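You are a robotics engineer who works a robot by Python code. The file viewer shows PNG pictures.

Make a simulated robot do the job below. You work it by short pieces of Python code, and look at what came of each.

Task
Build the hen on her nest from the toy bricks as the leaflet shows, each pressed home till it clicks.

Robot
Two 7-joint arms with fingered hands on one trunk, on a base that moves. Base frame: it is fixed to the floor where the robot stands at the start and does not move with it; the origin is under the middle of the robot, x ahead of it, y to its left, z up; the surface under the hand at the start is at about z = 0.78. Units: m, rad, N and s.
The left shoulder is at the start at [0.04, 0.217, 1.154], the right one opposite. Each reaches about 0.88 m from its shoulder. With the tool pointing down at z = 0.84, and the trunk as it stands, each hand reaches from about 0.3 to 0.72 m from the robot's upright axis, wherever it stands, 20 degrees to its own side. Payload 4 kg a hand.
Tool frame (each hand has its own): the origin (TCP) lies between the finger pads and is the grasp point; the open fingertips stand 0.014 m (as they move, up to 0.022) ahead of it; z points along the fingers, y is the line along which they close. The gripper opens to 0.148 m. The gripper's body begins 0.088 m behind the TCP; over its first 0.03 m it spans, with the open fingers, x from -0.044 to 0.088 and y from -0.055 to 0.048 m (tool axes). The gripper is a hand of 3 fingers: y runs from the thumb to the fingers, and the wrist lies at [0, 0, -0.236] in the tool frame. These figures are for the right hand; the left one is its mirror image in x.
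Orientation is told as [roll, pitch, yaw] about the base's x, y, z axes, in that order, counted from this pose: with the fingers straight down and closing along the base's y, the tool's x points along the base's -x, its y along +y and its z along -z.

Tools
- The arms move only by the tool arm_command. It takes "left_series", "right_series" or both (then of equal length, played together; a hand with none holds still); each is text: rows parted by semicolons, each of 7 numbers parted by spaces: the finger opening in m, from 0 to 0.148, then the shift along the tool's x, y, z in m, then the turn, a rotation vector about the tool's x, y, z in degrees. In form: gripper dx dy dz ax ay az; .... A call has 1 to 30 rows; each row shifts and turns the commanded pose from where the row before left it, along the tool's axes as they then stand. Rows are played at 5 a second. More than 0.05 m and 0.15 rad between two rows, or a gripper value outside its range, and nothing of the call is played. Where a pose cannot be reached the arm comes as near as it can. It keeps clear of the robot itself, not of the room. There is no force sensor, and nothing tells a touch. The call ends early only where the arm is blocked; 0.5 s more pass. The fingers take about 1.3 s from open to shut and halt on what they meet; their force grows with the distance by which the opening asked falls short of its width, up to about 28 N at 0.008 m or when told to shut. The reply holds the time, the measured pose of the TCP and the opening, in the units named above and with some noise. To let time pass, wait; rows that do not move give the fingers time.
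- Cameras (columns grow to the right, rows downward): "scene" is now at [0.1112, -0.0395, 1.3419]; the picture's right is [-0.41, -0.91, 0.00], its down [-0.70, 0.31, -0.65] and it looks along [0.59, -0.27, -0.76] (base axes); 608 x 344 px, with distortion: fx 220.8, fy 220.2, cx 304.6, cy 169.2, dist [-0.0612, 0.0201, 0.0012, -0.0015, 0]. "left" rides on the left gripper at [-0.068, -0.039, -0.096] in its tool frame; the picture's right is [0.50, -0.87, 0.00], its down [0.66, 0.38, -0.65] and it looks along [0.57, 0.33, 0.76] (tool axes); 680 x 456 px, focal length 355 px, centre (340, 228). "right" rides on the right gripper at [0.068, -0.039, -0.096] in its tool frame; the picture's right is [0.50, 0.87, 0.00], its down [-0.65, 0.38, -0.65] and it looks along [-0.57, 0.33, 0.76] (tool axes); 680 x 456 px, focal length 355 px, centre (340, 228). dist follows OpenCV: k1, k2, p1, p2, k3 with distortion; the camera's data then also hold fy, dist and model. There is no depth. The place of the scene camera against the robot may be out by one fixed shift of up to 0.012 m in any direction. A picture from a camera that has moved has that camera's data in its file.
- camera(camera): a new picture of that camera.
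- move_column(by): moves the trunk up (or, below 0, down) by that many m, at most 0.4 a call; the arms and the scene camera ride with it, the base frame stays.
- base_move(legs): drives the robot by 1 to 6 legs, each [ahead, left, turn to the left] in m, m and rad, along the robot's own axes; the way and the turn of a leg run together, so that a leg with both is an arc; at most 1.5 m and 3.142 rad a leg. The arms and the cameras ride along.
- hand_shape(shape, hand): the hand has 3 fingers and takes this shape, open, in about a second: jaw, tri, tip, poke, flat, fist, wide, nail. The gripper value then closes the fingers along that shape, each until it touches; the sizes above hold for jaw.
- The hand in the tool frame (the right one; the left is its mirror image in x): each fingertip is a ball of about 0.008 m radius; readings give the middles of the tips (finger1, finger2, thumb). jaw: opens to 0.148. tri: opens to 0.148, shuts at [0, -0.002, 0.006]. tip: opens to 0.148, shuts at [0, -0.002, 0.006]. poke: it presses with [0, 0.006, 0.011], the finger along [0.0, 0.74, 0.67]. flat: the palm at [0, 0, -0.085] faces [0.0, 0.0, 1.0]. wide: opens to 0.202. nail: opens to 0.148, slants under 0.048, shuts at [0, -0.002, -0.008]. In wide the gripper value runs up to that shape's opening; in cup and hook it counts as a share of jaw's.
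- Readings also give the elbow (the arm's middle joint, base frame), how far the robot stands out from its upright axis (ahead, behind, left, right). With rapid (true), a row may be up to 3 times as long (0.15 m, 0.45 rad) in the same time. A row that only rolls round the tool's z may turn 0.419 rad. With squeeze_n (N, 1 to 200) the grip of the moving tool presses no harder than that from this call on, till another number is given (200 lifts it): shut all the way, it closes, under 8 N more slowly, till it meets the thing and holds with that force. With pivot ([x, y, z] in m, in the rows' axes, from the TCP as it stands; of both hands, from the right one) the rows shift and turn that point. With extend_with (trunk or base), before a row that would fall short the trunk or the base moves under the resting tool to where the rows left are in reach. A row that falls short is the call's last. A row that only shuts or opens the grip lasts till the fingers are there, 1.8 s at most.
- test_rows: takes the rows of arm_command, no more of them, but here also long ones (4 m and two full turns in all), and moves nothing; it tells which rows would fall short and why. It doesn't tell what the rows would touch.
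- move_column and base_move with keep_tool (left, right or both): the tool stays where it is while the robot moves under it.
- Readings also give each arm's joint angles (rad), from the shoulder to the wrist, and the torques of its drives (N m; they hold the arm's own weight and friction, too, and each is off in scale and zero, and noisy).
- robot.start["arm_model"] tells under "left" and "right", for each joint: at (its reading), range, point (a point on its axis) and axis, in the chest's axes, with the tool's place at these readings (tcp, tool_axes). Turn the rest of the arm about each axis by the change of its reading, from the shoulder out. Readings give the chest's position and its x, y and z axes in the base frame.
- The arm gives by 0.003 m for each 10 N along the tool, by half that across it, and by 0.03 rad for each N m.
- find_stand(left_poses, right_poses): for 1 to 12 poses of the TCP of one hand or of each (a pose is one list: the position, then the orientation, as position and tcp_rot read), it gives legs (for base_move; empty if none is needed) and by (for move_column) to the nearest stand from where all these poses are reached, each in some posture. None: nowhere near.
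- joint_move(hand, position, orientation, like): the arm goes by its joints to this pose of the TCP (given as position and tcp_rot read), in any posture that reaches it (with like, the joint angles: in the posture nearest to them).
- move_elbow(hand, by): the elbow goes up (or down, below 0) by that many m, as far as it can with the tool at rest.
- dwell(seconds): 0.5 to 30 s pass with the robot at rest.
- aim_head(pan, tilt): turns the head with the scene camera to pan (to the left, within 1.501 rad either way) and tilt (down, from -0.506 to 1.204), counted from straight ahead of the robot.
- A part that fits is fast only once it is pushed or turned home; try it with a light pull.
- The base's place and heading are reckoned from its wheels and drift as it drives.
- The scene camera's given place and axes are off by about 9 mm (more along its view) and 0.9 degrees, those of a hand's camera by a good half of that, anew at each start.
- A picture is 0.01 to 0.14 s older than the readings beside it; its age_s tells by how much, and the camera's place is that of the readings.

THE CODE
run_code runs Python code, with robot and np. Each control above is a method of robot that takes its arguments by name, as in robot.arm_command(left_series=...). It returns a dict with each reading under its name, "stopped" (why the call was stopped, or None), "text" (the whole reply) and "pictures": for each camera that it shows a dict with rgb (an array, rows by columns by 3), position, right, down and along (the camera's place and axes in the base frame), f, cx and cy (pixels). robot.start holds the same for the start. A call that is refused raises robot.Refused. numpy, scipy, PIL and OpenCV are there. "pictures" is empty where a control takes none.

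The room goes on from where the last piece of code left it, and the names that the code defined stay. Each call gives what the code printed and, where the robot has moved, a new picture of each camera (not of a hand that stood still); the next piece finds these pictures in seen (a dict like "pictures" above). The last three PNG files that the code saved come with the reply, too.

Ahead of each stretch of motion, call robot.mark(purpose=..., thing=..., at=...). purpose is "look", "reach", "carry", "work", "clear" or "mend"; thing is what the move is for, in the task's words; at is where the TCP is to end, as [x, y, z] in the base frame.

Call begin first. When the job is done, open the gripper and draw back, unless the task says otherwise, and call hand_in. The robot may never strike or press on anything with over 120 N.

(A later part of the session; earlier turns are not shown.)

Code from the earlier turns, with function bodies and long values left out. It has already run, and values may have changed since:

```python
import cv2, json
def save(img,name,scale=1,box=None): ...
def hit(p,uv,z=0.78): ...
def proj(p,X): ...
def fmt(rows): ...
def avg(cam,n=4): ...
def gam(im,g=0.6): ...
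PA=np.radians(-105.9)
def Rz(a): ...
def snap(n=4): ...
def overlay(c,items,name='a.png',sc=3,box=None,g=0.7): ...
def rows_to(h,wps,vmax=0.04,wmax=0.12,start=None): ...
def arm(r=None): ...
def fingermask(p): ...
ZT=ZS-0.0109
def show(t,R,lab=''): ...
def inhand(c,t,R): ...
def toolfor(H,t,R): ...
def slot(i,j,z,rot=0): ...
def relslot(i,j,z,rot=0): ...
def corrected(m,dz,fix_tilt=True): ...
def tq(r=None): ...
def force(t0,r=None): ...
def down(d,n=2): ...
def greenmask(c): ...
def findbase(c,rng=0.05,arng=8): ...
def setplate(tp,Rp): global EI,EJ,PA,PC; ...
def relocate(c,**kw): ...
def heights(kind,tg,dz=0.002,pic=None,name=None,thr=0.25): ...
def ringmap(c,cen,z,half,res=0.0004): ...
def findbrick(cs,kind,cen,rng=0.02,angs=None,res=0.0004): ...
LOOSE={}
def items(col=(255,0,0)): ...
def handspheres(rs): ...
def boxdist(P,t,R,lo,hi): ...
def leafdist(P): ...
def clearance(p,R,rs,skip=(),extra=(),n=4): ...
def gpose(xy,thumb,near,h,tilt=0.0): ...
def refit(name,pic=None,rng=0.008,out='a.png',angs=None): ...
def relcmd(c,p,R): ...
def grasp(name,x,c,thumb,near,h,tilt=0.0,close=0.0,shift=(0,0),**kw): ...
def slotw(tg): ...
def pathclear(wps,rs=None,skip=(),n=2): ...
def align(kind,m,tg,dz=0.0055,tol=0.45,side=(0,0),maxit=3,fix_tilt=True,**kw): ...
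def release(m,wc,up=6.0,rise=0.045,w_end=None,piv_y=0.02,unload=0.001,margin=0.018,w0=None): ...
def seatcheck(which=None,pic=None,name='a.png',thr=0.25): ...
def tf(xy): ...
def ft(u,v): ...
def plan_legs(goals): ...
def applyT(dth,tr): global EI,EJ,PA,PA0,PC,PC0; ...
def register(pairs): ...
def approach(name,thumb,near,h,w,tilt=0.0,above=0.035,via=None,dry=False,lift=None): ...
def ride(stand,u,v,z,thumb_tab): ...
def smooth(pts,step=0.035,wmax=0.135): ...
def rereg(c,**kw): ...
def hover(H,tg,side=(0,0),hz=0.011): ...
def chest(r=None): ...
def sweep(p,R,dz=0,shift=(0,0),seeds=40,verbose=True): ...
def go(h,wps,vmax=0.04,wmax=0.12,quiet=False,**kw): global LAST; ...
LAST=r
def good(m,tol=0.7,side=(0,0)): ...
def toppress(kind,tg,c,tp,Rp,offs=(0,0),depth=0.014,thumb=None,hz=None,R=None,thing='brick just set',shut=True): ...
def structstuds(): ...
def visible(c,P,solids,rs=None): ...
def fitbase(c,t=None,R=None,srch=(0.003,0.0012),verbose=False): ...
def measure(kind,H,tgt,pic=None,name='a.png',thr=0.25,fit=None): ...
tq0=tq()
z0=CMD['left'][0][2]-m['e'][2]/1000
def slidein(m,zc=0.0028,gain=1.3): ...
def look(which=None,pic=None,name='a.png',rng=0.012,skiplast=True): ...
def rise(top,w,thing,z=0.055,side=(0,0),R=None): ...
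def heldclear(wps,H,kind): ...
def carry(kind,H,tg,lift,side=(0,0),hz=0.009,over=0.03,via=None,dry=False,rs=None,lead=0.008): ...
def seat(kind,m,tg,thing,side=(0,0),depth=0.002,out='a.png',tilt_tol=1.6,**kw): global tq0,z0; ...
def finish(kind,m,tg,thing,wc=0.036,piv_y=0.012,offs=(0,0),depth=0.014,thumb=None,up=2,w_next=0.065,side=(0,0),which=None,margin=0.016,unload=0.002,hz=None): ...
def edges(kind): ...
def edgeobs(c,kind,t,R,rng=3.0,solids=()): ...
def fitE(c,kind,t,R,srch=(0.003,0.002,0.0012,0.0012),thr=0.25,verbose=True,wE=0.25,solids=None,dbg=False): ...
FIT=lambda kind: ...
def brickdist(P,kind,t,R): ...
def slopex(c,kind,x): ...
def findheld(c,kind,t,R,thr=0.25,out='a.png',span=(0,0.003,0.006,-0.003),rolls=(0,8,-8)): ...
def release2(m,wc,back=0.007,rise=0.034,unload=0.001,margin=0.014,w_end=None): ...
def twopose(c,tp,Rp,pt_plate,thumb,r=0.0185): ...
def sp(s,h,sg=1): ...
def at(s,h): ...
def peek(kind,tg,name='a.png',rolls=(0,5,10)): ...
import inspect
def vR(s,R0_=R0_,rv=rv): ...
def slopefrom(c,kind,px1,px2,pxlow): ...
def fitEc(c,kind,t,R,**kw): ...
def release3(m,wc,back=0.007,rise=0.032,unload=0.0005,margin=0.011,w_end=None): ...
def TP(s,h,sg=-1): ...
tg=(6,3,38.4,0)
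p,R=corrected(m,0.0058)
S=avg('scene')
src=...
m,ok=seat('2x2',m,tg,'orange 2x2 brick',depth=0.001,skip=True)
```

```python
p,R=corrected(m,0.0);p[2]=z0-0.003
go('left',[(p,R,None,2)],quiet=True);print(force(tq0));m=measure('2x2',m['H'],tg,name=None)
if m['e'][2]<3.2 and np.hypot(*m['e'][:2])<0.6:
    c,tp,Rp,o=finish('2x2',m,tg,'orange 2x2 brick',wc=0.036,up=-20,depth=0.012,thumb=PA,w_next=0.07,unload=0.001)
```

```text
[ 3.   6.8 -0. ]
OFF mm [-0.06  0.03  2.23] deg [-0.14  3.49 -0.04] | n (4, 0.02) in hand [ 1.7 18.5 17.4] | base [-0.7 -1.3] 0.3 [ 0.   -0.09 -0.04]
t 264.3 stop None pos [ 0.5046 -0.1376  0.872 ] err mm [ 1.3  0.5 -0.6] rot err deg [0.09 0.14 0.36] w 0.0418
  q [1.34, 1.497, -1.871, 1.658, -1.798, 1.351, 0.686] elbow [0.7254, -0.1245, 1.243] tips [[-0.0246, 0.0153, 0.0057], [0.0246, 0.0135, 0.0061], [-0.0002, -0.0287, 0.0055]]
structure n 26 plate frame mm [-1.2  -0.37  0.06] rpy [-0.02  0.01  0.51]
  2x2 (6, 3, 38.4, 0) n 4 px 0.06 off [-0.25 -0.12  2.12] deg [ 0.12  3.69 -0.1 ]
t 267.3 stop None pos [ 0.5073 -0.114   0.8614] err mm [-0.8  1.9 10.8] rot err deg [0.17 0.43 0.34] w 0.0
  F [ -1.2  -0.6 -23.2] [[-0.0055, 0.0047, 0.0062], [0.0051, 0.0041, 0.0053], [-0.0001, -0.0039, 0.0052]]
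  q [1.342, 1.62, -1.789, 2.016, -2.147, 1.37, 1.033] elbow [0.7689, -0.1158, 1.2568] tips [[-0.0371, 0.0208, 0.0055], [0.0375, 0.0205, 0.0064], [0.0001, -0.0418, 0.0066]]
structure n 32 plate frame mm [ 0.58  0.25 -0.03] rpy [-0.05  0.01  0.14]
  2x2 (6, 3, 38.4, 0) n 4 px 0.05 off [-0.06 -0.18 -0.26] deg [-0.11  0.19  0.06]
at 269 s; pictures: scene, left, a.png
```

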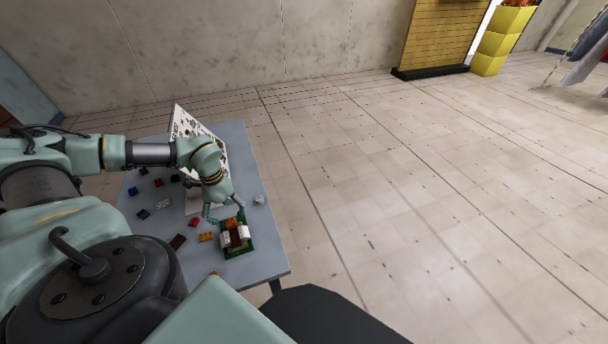

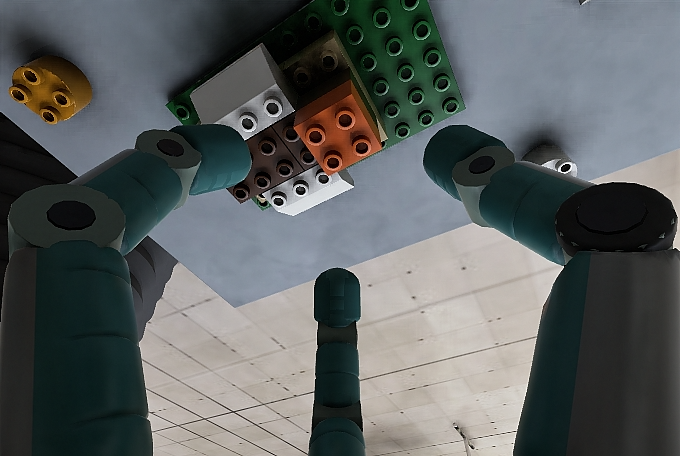

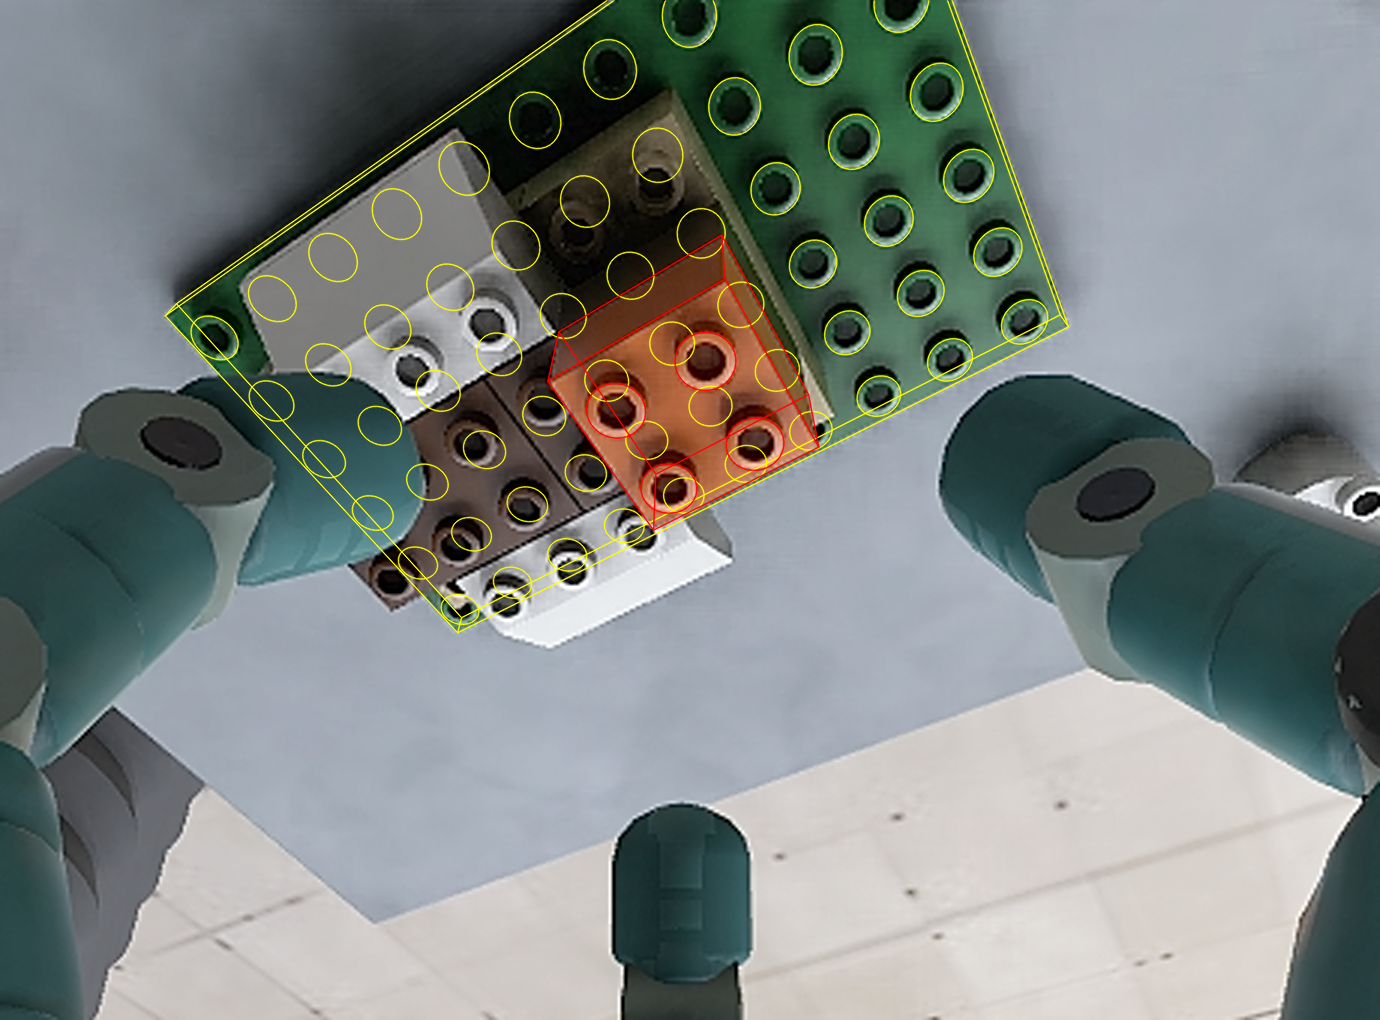

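```python
th=LOOSE['brown24'][2];g=gpose(LOOSE['brown24'][1],th,0.0135,0.015)
robot.mark(purpose='reach',thing='brown 2x4 brick',at=g[0].tolist())
approach('brown24',th,0.0135,0.015,0.096,dry=True)
tg=(4,3,38.4,180);t,R=slotw(tg);gp=gpose(t[:2],PA+np.pi,0.0135,0.015+t[2]-ZT);sweep(*gp);print(clearance(*gp,[0.043,0.043,0.008]))
```

```text
18 rows [(24.7, 'brown24', 'f1', 17), (31.7, 'red', 'f1', 17)] at grip [(13.5, 'red', 'f1'), (29.7, 'yel', 'th'), (61.2, 'leaflet', 'f1')]
every row is in reach
  elbow [ 0.75 -0.12  1.24] q [ 0.78  1.53 -1.45  2.07  1.51 -1.19  1.97]
  elbow [ 0.52 -0.09  1.36] q [-1.09  2.38 -0.33  2.07  0.13 -0.19 -3.  ]
  elbow [ 0.75 -0.12  1.23] q [ 0.29  1.52 -0.94  2.07 -2.3   1.22 -1.85]
  elbow [ 0.7  -0.13  1.29] q [-0.94  1.79  0.08  2.07 -2.18  0.89 -1.6 ]
  elbow [ 0.53 -0.09  1.36] q [-1.08  2.34 -0.31  2.07 -2.86  0.2  -0.22]
[(2.4, "('2x3', (2.5, 3, 19.2, 90))", 'th'), (4.8, "('s2x3', (3.5, 1, 19.2, -90))", 'f1'), (4.8, "('s2x3', (3.5, 5, 19.2, 90))", 'f2'), (13.9, "('2x2', (6, 3, 38.4, 0))", 'f1')]
at 269 s; pictures: scene
```

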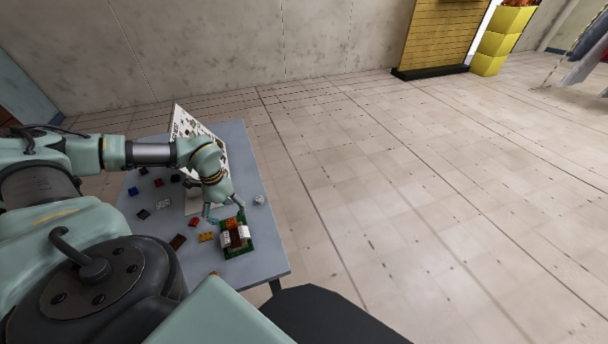

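```python
approach('brown24',th,0.0135,0.015,0.096)
pic=snap();x,c,scv=refit('brown24',pic,0.01,out=None)
overlay(c,[('2x4',np.r_[x[:2],x[2]-0.0237],Rz(x[3]),(0,255,0))]+items(),'a.png',sc=2)
```

```text
18 rows [(24.7, 'brown24', 'f1', 17), (31.7, 'red', 'f1', 17)] at grip [(13.5, 'red', 'f1'), (29.7, 'yel', 'th'), (61.2, 'leaflet', 'f1')]
every row is in reach
t 273.2 stop None pos [ 0.6867 -0.1759  0.8372] err mm [-0.4  0.5  1.6] rot err deg [ 0.23  0.06 -0.02] w 0.0949
  q [1.042, 1.848, -1.944, 1.791, -1.822, 0.787, -1.644] elbow [0.8393, -0.0829, 1.289] tips [[-0.0482, 0.0273, 0.006], [0.048, 0.0276, 0.0061], [0.0006, -0.0561, 0.0056]]
fit [ 0.6944 -0.1901  0.8022] 119.13 n [8] rms px 0.05
brown24 score 0.47 moved mm [ 0.6 -2. ] deg -0.6 dz -1.1
at 273 s; pictures: scene, left, a.png
```

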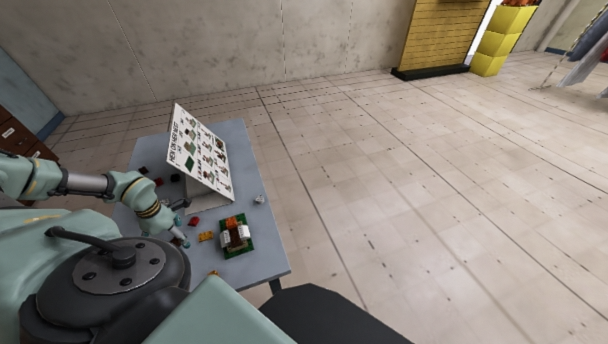

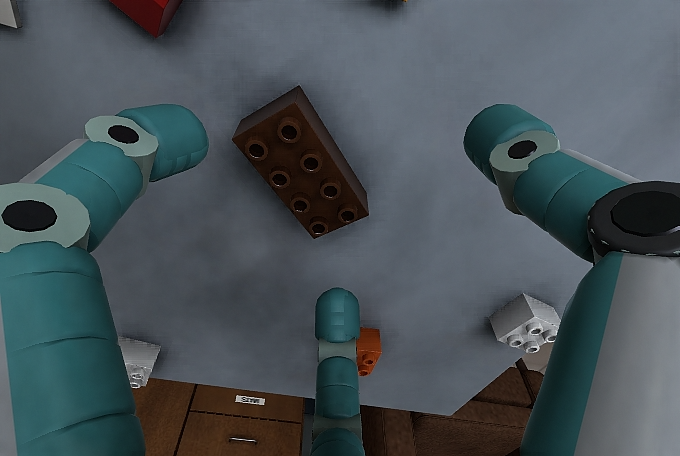

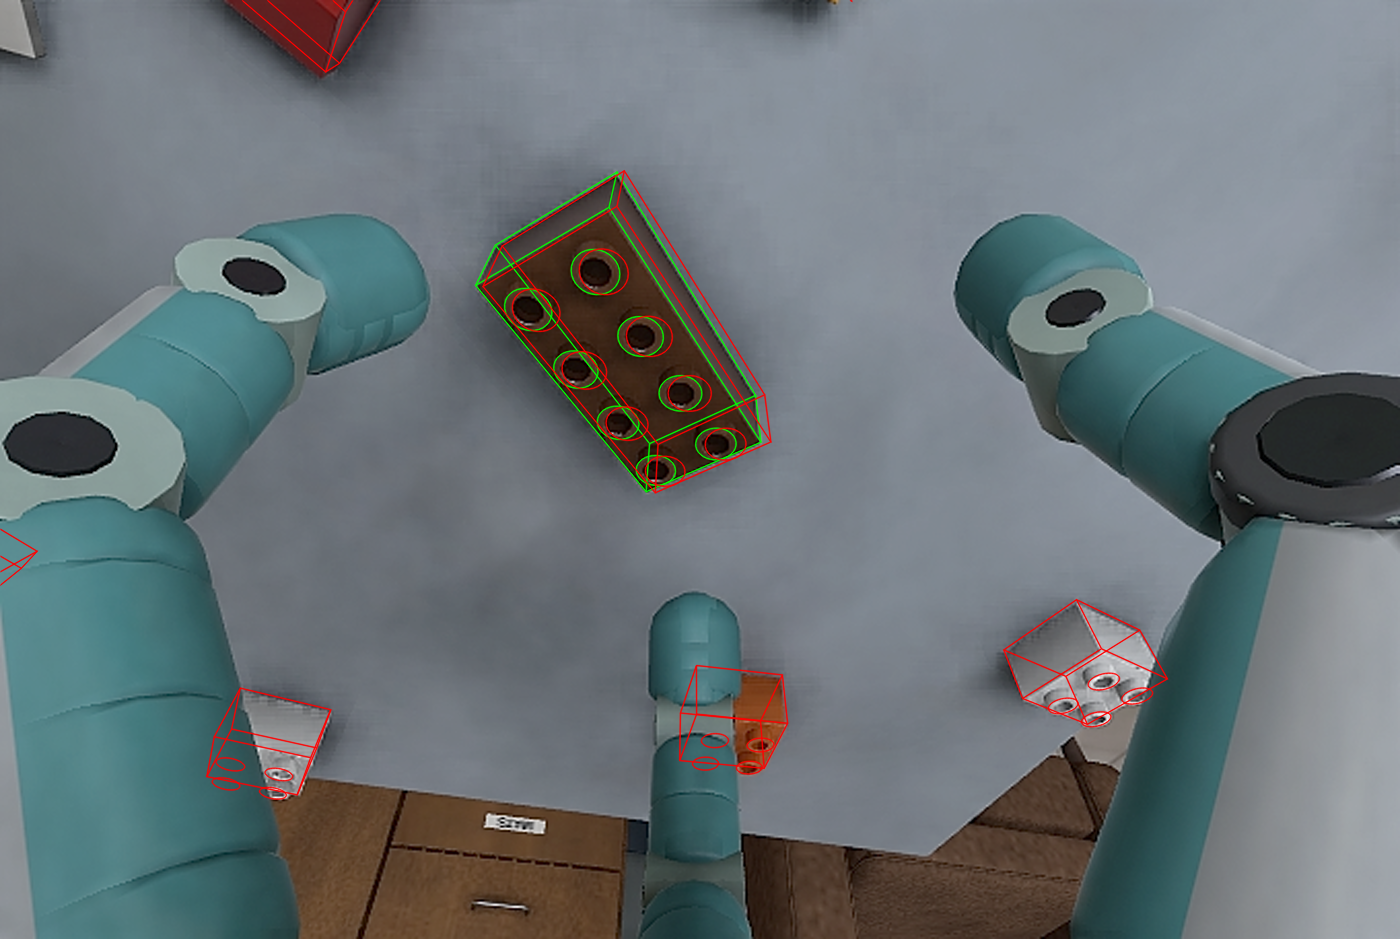

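```python
pic,c,t,R=grasp('brown24',x,c,x[3],0.0135,0.015,close=0.0,squeeze_n=200)
H=findheld(c,'2x4',t,R,span=(0,0.003,0.006,-0.003))
```

```text
t 278.1 stop None pos [ 0.6883 -0.178   0.8004] err mm [0.6 0.2 0.8] rot err deg [ 0.01  0.3  -0.14] w 0.0367
  q [1.028, 1.763, -2.046, 1.716, -1.784, 0.641, -1.592] elbow [0.8171, -0.0963, 1.2744] tips [[-0.0362, 0.0194, 0.0047], [0.0368, 0.0196, 0.0058], [-0.0008, -0.0036, 0.0028]]
held: n 8 max px 0.14 edges (0, 1) in hand [ 0.8 14.4 19.5] tilt [-0.2  6.1]
at 278 s; pictures: scene, left, a.png
```

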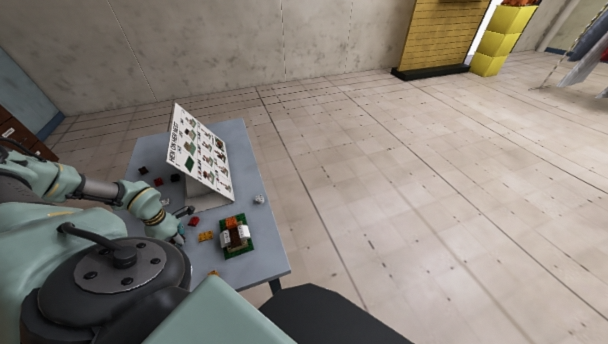

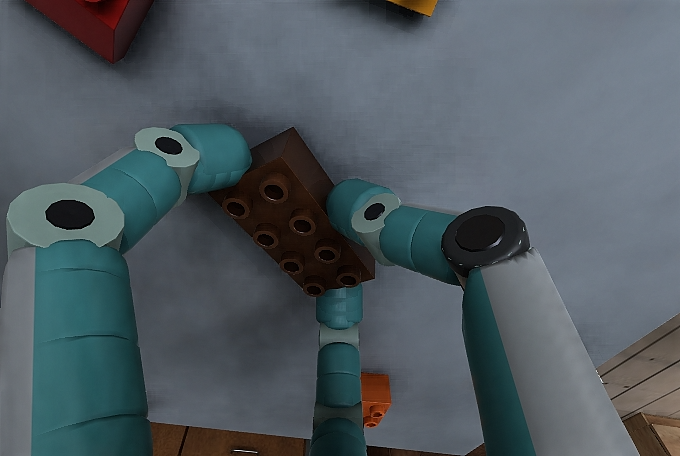

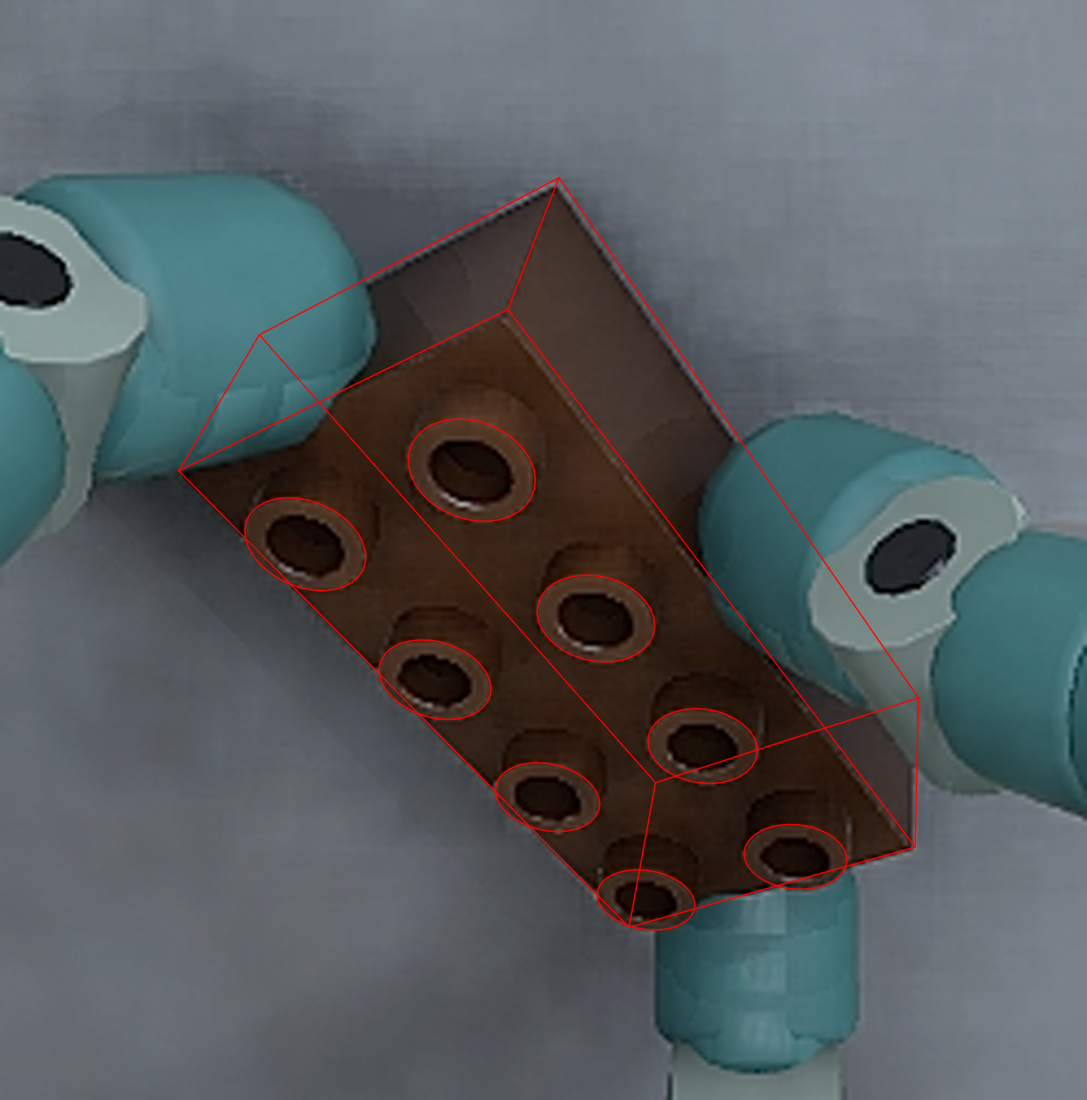

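```python
LOOSE.pop('brown24');tg=(4,3,38.4,180)
pS,RS=toolfor(H,*slotw(tg));robot.mark(purpose='carry',thing='brown 2x4 brick',at=pS.tolist())
r=carry('2x4',H,tg,0.06,side=(-0.005,0),hz=0.010,over=0.022,rs=[0.041,0.041,0.004],lead=0,dry=True)
rows_ok=True
```

```text
10 rows [(8.3, "('2x3', (2.5, 3, 19.2, 90))", 'th', 8), (12.4, "('s2x3', (3.5, 5, 19.2, 90))", 'f2', 8)] held (np.float64(5.3), '(6, 3, 38.4, 0)', 7) end [(-0.9, "('2x3', (2.5, 3, 19.2, 90))", 'th'), (2.7, "('s2x3', (3.5, 5, 19.2, 90))", 'f2'), (3.8, "('s2x3', (3.5, 1, 19.2, -90))", 'f1')]
every row is in reach
at 278 s; pictures: scene
```

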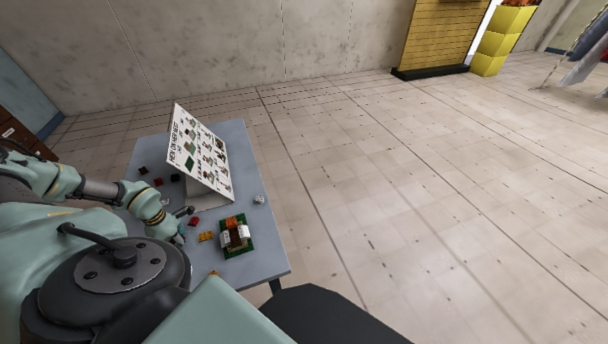

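```python
r=carry('2x4',H,tg,0.06,side=(-0.005,0),hz=0.010,over=0.022,rs=[0.041,0.041,0.004],lead=0)
m=measure('2x4',H,tg)
```

```text
10 rows [(8.3, "('2x3', (2.5, 3, 19.2, 90))", 'th', 8), (12.4, "('s2x3', (3.5, 5, 19.2, 90))", 'f2', 8)] held (np.float64(5.3), '(6, 3, 38.4, 0)', 7) end [(-0.9, "('2x3', (2.5, 3, 19.2, 90))", 'th'), (2.7, "('s2x3', (3.5, 5, 19.2, 90))", 'f2'), (3.8, "('s2x3', (3.5, 1, 19.2, -90))", 'f1')]
every row is in reach
t 280.8 stop None pos [ 0.5209 -0.0631  0.854 ] err mm [-0.6  1.4  1.8] rot err deg [ 0.19  0.12 -0.06] w 0.0368
  q [0.953, 1.559, -1.653, 2.208, -2.503, 1.232, -1.644] elbow [0.7512, -0.1197, 1.2469] tips [[-0.0362, 0.0194, 0.0047], [0.036, 0.02, 0.0051], [-0.0008, -0.0036, 0.0028]]
OFF mm [-5.29 -2.28 11.68] deg [-0.17  0.8  -0.59] | n (8, 0.14) in hand [ 0.5 14.7 19.4] | base [-0.5  1.4] -0.4 [ 0.02 -0.1   0.11]
at 281 s; pictures: scene, left, a.png
```

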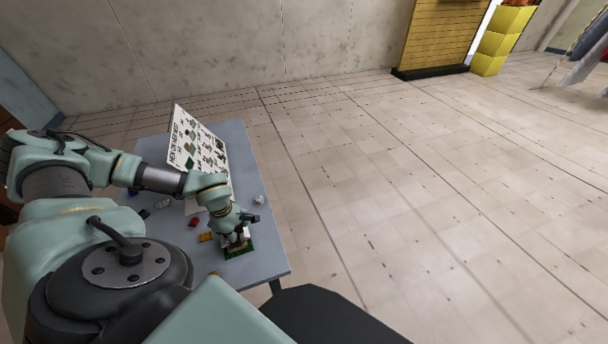

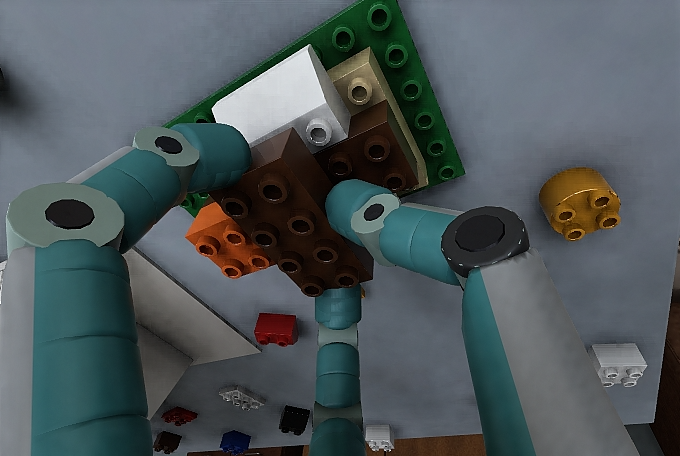

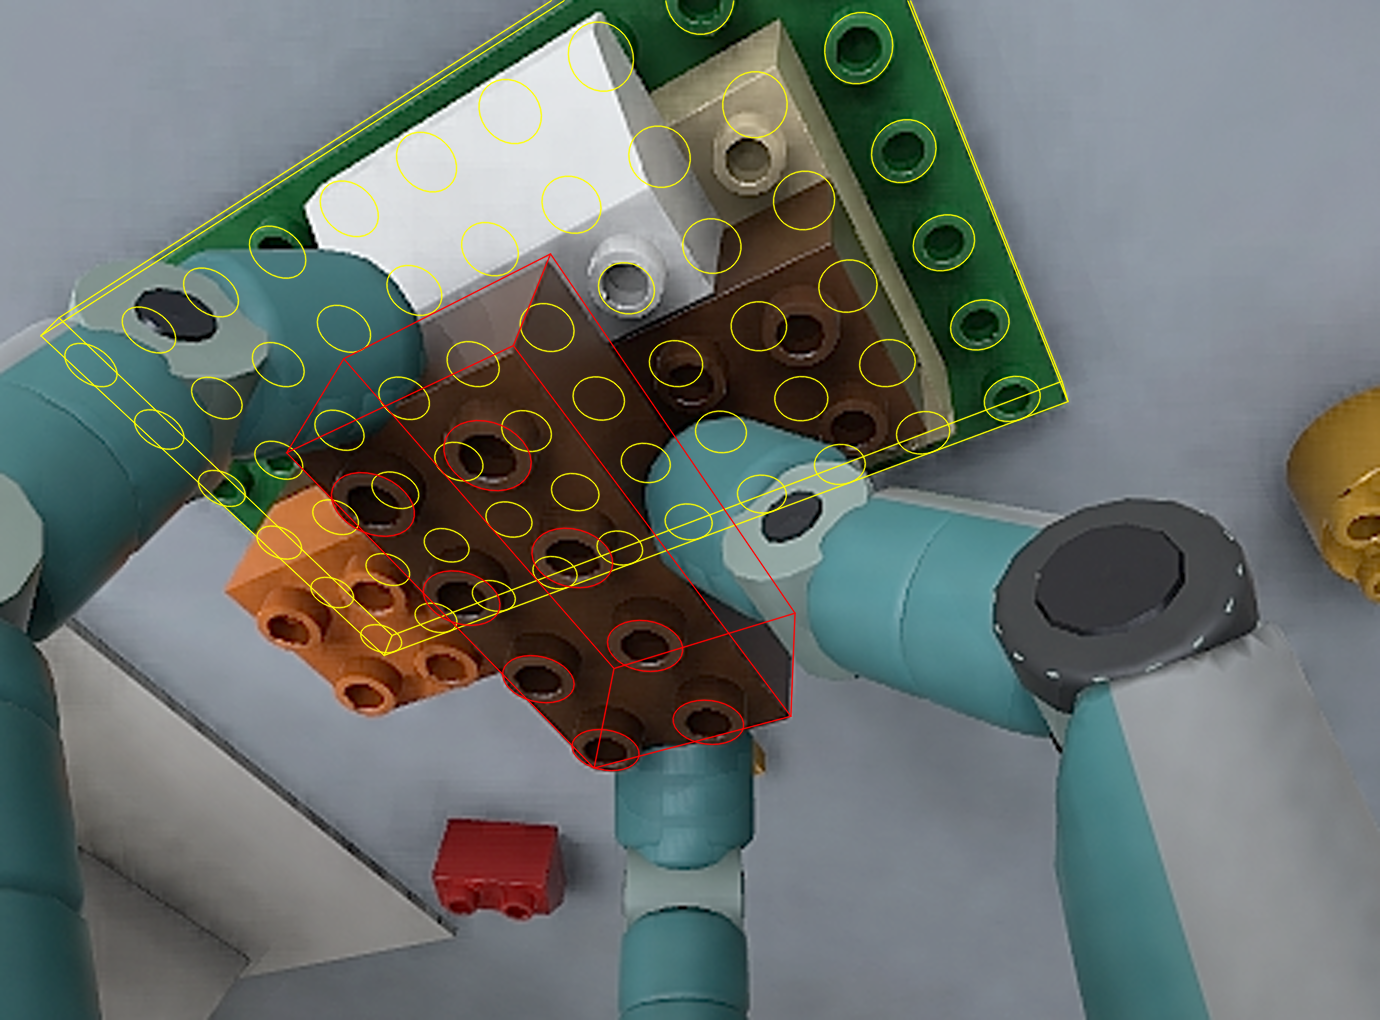

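```python
m,ok=seat('2x4',m,tg,'brown 2x4 brick',side=(-0.0006,0),depth=0.002);print(ok)
```

```text
OFF mm [-1.49  1.4   5.12] deg [ 0.12 -0.81 -0.02] | n (8, 0.19) in hand [ 0.5 14.7 19.4] | base [-1.2 -0.1] -0.1 [ 0.03 -0.11  0.02]
OFF mm [-0.59 -0.45  5.41] deg [-0.08 -0.47  0.08] | n (8, 0.17) in hand [ 0.4 14.7 19.4] | base [1.3 1.8] 0.6 [-0.16 -0.19 -0.09]
  F [ 1.2  1.2 -1.5]
OFF mm [ 0.34 -0.11  3.87] deg [-0.01 -0.6   0.03] | n (8, 0.13) in hand [ 0.5 14.7 19.4] | base [0.1 0.1] 0.1 [-0.15 -0.08 -0.06]
OFF mm [0.09 0.11 3.57] deg [-0.03 -1.85  0.04] | n (8, 0.11) in hand [ 0.6 14.9 19.3] | base [0.5 0.4] 0.2 [-0.16 -0.11 -0.17]
t 284.9 stop None pos [ 0.5209 -0.0693  0.8443] err mm [-0.5  1.3  5.1] rot err deg [-0.15  0.21 -0.06] w 0.0353
  F [ -0.8  -0.1 -11.5] [ 3.02  6.42  2.9   1.17 -0.21 -0.37  0.01] [[-0.0362, 0.0194, 0.0047], [0.036, 0.02, 0.0051], [0.0002, -0.005, 0.0033]]
OFF mm [0.18 0.23 2.93] deg [-0.02 -1.68  0.02] | n (8, 0.14) in hand [ 0.8 15.  19. ] | base [1.1 0.4] 0.4 [-0.05 -0.09 -0.13]
True
at 285 s; pictures: scene, left, a.png
```

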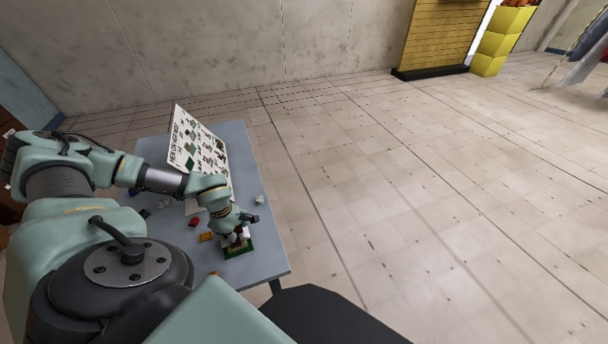

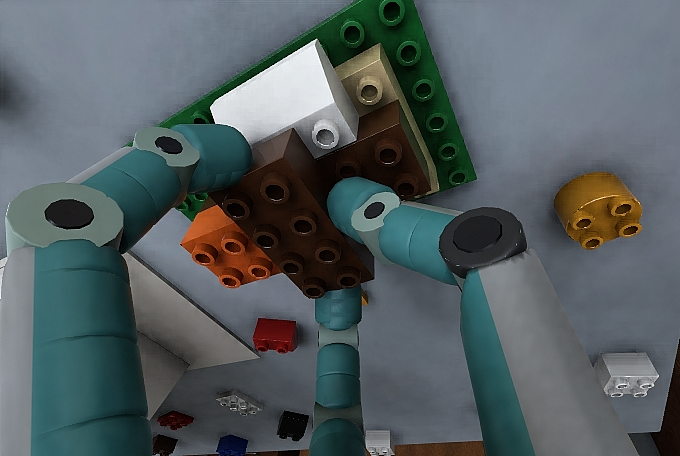

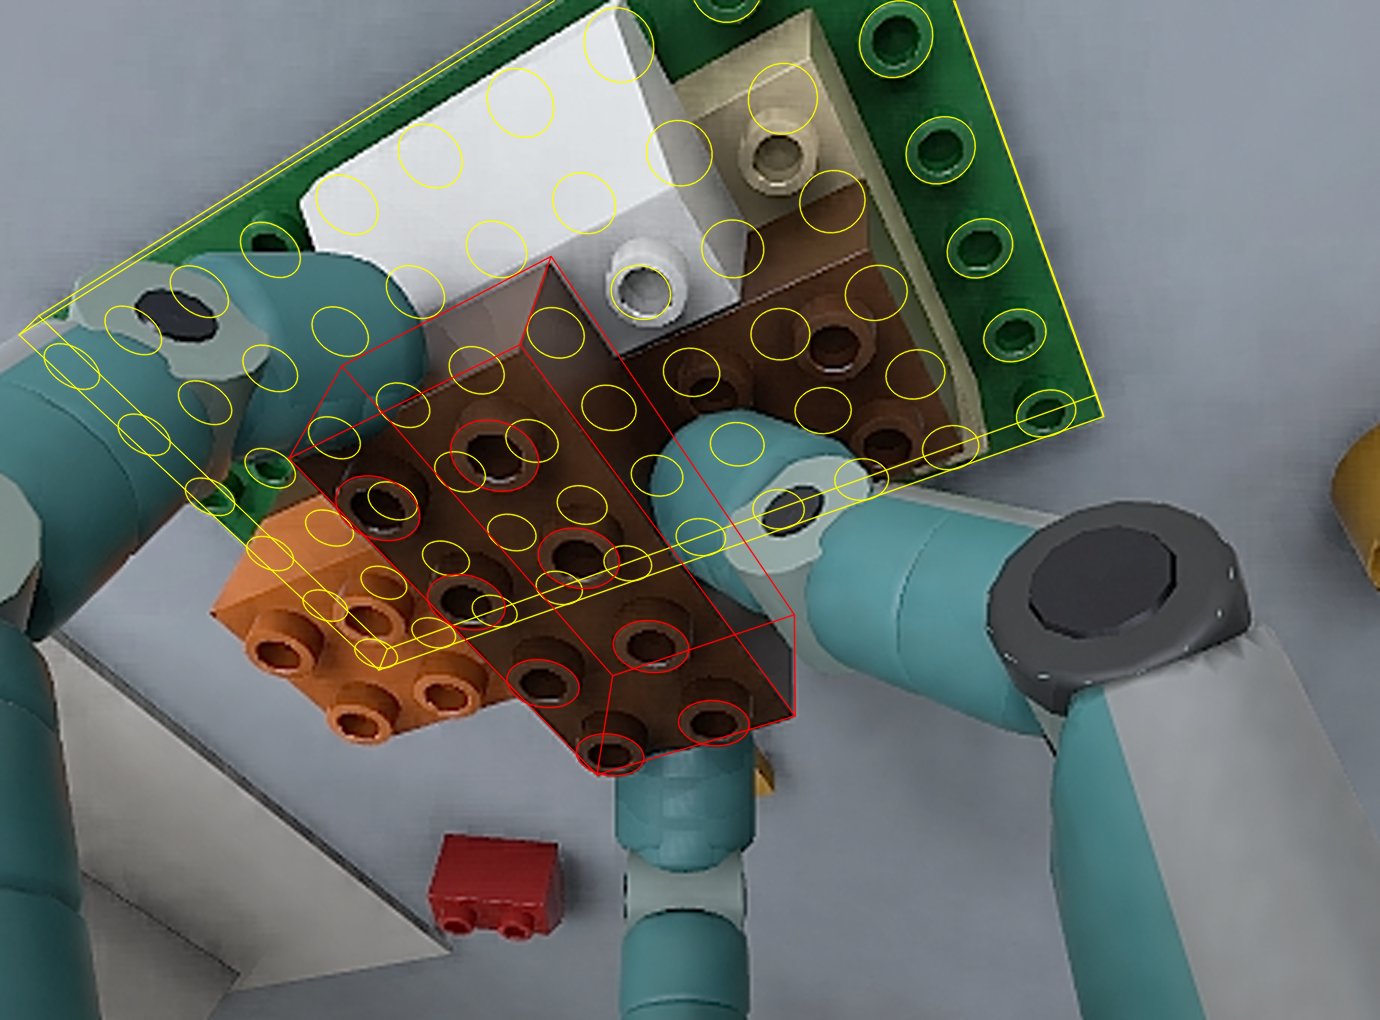

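```python
c,tp,Rp,o=finish('2x4',m,tg,'brown 2x4 brick',wc=0.066,piv_y=0.02,up=6,depth=0.015,thumb=PA+np.pi,w_next=0.056,margin=0.018,which=[8,7])
```

```text
t 289.2 stop None pos [ 0.5213 -0.0705  0.8847] err mm [0.2 1.3 1.4] rot err deg [ 0.07  0.21 -0.07] w 0.072
  q [1.004, 1.607, -1.553, 2.07, -2.073, 1.274, -2.019] elbow [0.763, -0.1152, 1.2559] tips [[-0.0386, 0.0215, 0.0059], [0.0378, 0.0223, 0.007], [0.0004, -0.0443, 0.0063]]
structure n 23 plate frame mm [ 2.19  0.16 -0.06] rpy [ 0.1  -0.    0.37]
  2x4 (4, 3, 38.4, 180) n 8 px 0.13 off [0.12 0.07 3.09] deg [ 0.05 -2.43  0.04]
t 292.8 stop None pos [ 0.5138 -0.0867  0.8619] err mm [-2.6  1.7 15.5] rot err deg [-0.34  0.98 -0.22] w 0.0
  F [ -1.3  -4.  -39.4] [[-0.0042, 0.0059, 0.0055], [0.0054, 0.004, 0.0059], [-0.0001, -0.0027, 0.0048]]
  q [0.998, 1.632, -1.497, 2.117, -2.192, 1.333, -1.981] elbow [0.7703, -0.1154, 1.2633] tips [[-0.0307, 0.018, 0.0064], [0.0315, 0.0181, 0.0061], [0.0001, -0.0356, 0.0064]]
structure n 25 plate frame mm [0.79 1.24 1.2 ] rpy [0.05 0.01 0.14]
  2x4 (4, 3, 38.4, 180) n 8 px 0.08 off [ 0.06  0.01 -0.02] deg [-0.08 -0.25 -0.01]
  2x2 (6, 3, 38.4, 0) n 3 px 0.0 off [0.08 0.01 0.11] deg [ 0.05 -0.08  0.13]
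at 294 s; pictures: scene, left, a.png
```

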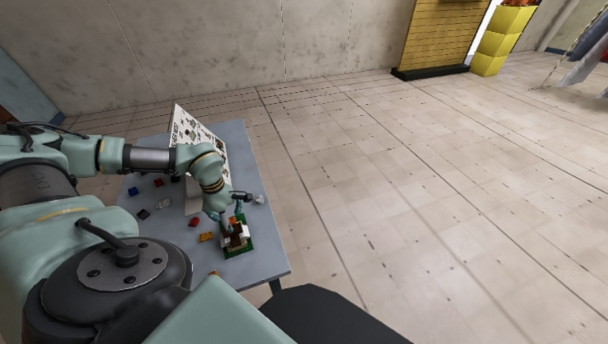

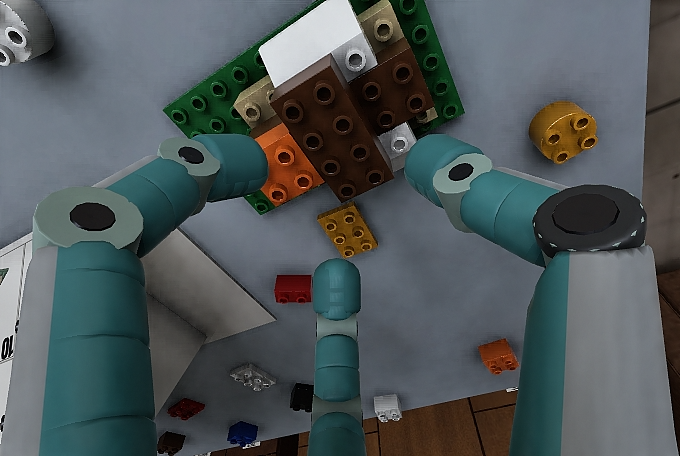

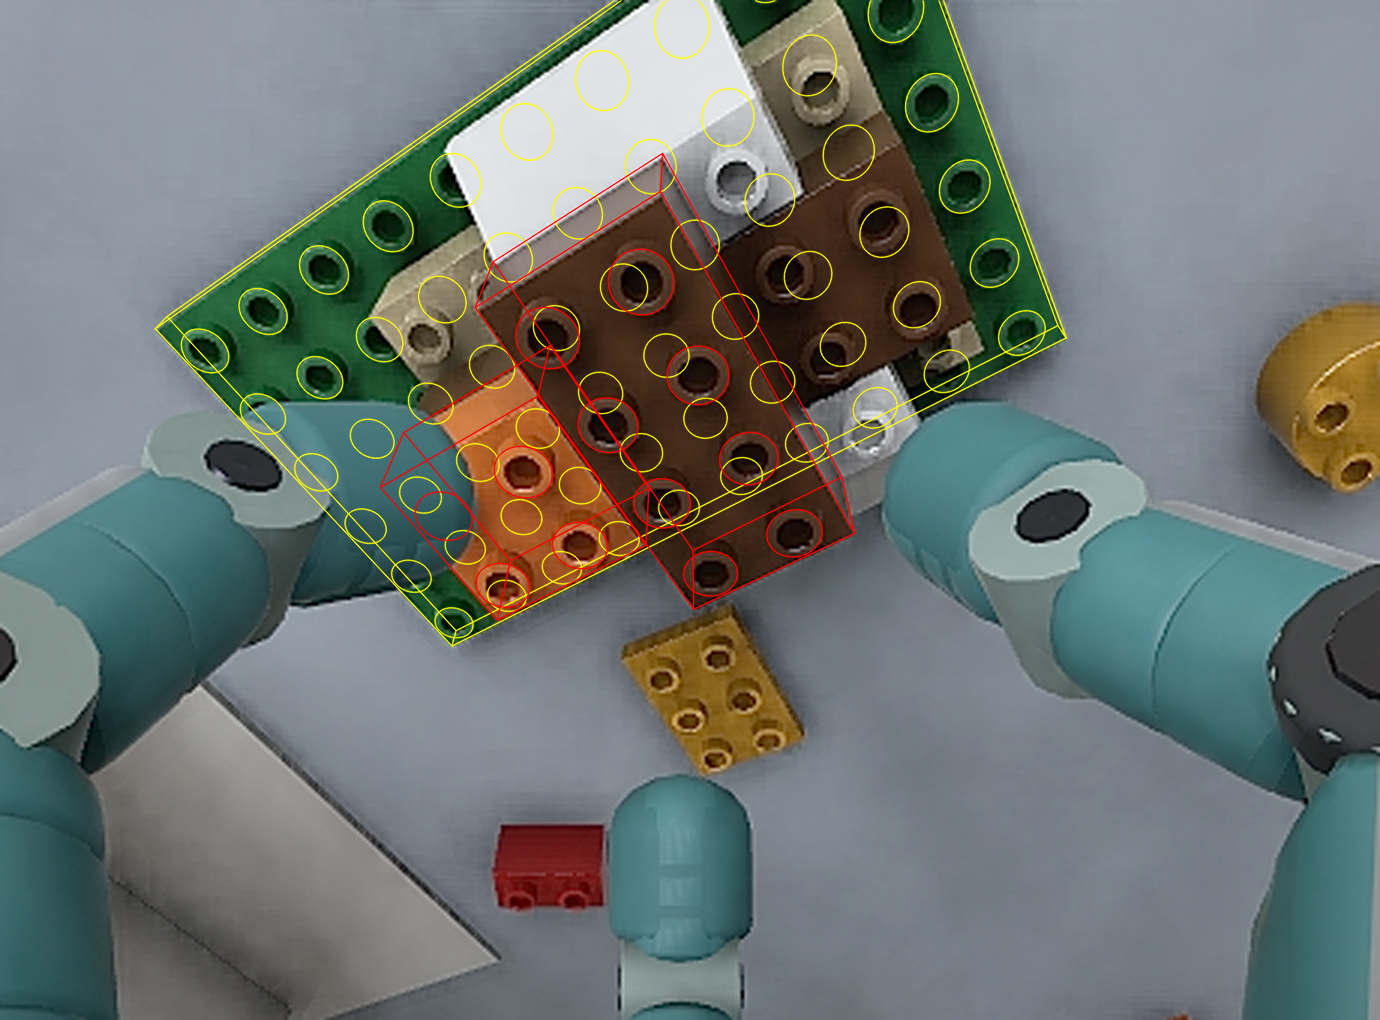

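```python
print(LAST['text'][-1800:])
S=avg('scene');save(gam(S['rgb']),'b.png',2)
for px in[(57,137),(30,170),(3,205),(20,125),(85,120)]:
    X=hit(S,px,0.0)[0];print(px,tf(X[:2]).round(2))
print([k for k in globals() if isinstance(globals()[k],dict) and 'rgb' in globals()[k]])
```

```text
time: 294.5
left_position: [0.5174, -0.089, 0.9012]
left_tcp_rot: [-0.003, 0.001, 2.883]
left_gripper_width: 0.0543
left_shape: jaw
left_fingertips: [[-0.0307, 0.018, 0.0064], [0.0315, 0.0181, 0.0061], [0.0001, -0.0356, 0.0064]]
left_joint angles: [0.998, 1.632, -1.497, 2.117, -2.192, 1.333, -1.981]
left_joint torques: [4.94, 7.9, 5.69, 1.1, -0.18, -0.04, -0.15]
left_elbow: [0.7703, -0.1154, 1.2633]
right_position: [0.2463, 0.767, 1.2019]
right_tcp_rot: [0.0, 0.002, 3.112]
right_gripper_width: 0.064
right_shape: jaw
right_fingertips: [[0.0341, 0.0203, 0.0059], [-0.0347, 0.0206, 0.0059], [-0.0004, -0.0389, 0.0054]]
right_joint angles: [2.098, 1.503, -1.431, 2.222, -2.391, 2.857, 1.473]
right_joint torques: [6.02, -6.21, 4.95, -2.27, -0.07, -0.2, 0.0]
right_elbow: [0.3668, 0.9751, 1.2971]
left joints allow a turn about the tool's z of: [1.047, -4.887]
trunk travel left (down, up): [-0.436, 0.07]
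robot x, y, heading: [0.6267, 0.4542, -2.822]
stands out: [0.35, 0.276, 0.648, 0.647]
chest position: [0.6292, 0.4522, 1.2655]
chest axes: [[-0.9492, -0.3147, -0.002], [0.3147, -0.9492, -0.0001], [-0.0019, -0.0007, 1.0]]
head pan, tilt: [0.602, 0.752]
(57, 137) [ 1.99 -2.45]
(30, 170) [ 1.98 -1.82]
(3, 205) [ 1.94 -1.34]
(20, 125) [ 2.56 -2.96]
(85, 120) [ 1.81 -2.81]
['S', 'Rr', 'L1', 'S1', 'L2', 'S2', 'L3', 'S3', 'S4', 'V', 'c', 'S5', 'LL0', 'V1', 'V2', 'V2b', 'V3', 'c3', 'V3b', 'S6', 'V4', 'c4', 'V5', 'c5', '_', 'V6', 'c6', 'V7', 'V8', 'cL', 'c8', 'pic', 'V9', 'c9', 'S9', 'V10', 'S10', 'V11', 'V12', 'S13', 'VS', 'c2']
at 294 s; pictures: b.png
```

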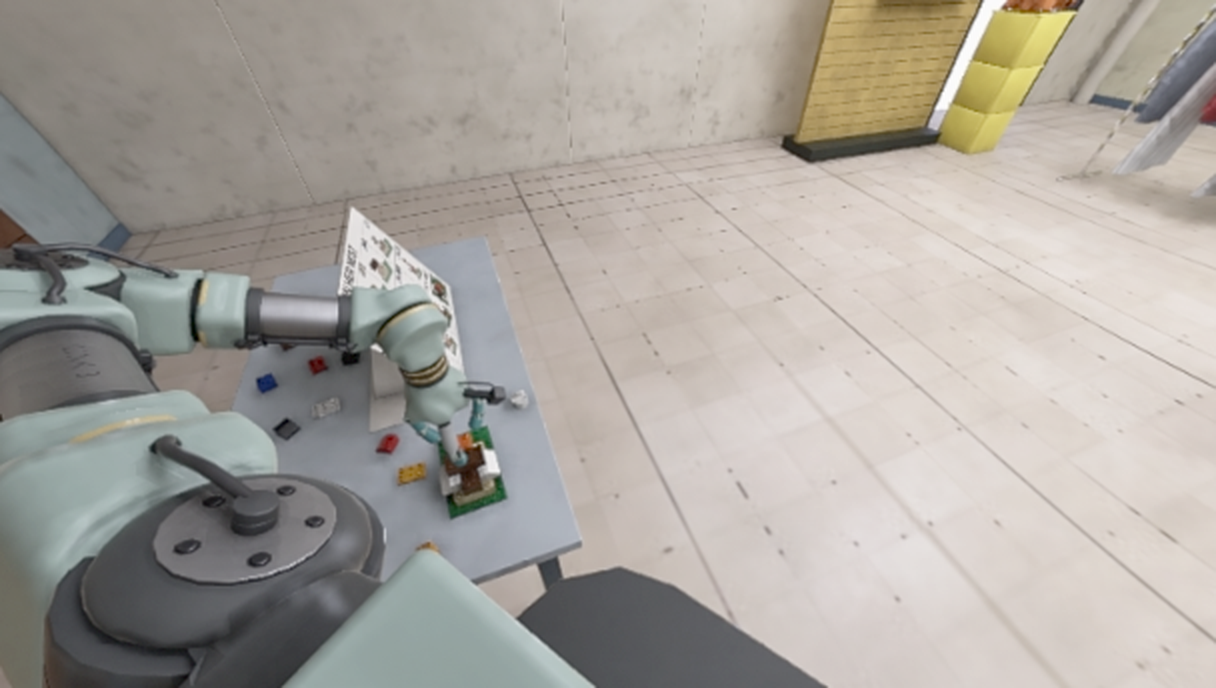

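```python
from PIL import Image,ImageDraw
ims=[]
cands=[('start',robot.start['pictures']['scene'])]+[(k,globals()[k]) for k in('S1','S2','S3','S4','S5','S6','S9','S10','S13')]
for k,P in cands:
    im=np.ascontiguousarray(gam(P['rgb'])).astype(np.uint8).copy()
    if im.shape[1]!=608: continue
    for (u,v) in[(0.57,0.69),(0.75,0.2)]:
        for rad,col in[(0.3,(255,0,0)),(0.65,(0,0,255))]:
            X=np.array([np.r_[ft(u+rad*np.cos(a),v+rad*np.sin(a)),0] for a in np.linspace(0,6.283,60)])
            ok=((X-P['position'])@P['along'])>0.3
            for q in proj(P,X[ok]) if ok.any() else []:
                if 0<=q[0]<608 and 0<=q[1]<344: cv2.circle(im,(int(q[0]),int(q[1])),1,col,-1)
    cv2.putText(im,k,(5,20),0,0.7,(255,0,0),2);ims.append(im)
while len(ims)%3: ims.append(np.zeros_like(ims[0]))
save(np.vstack([np.hstack(ims[i:i+3]) for i in range(0,len(ims),3)]),'a.png',1)
```

```text
at 294 s; pictures: a.png
```

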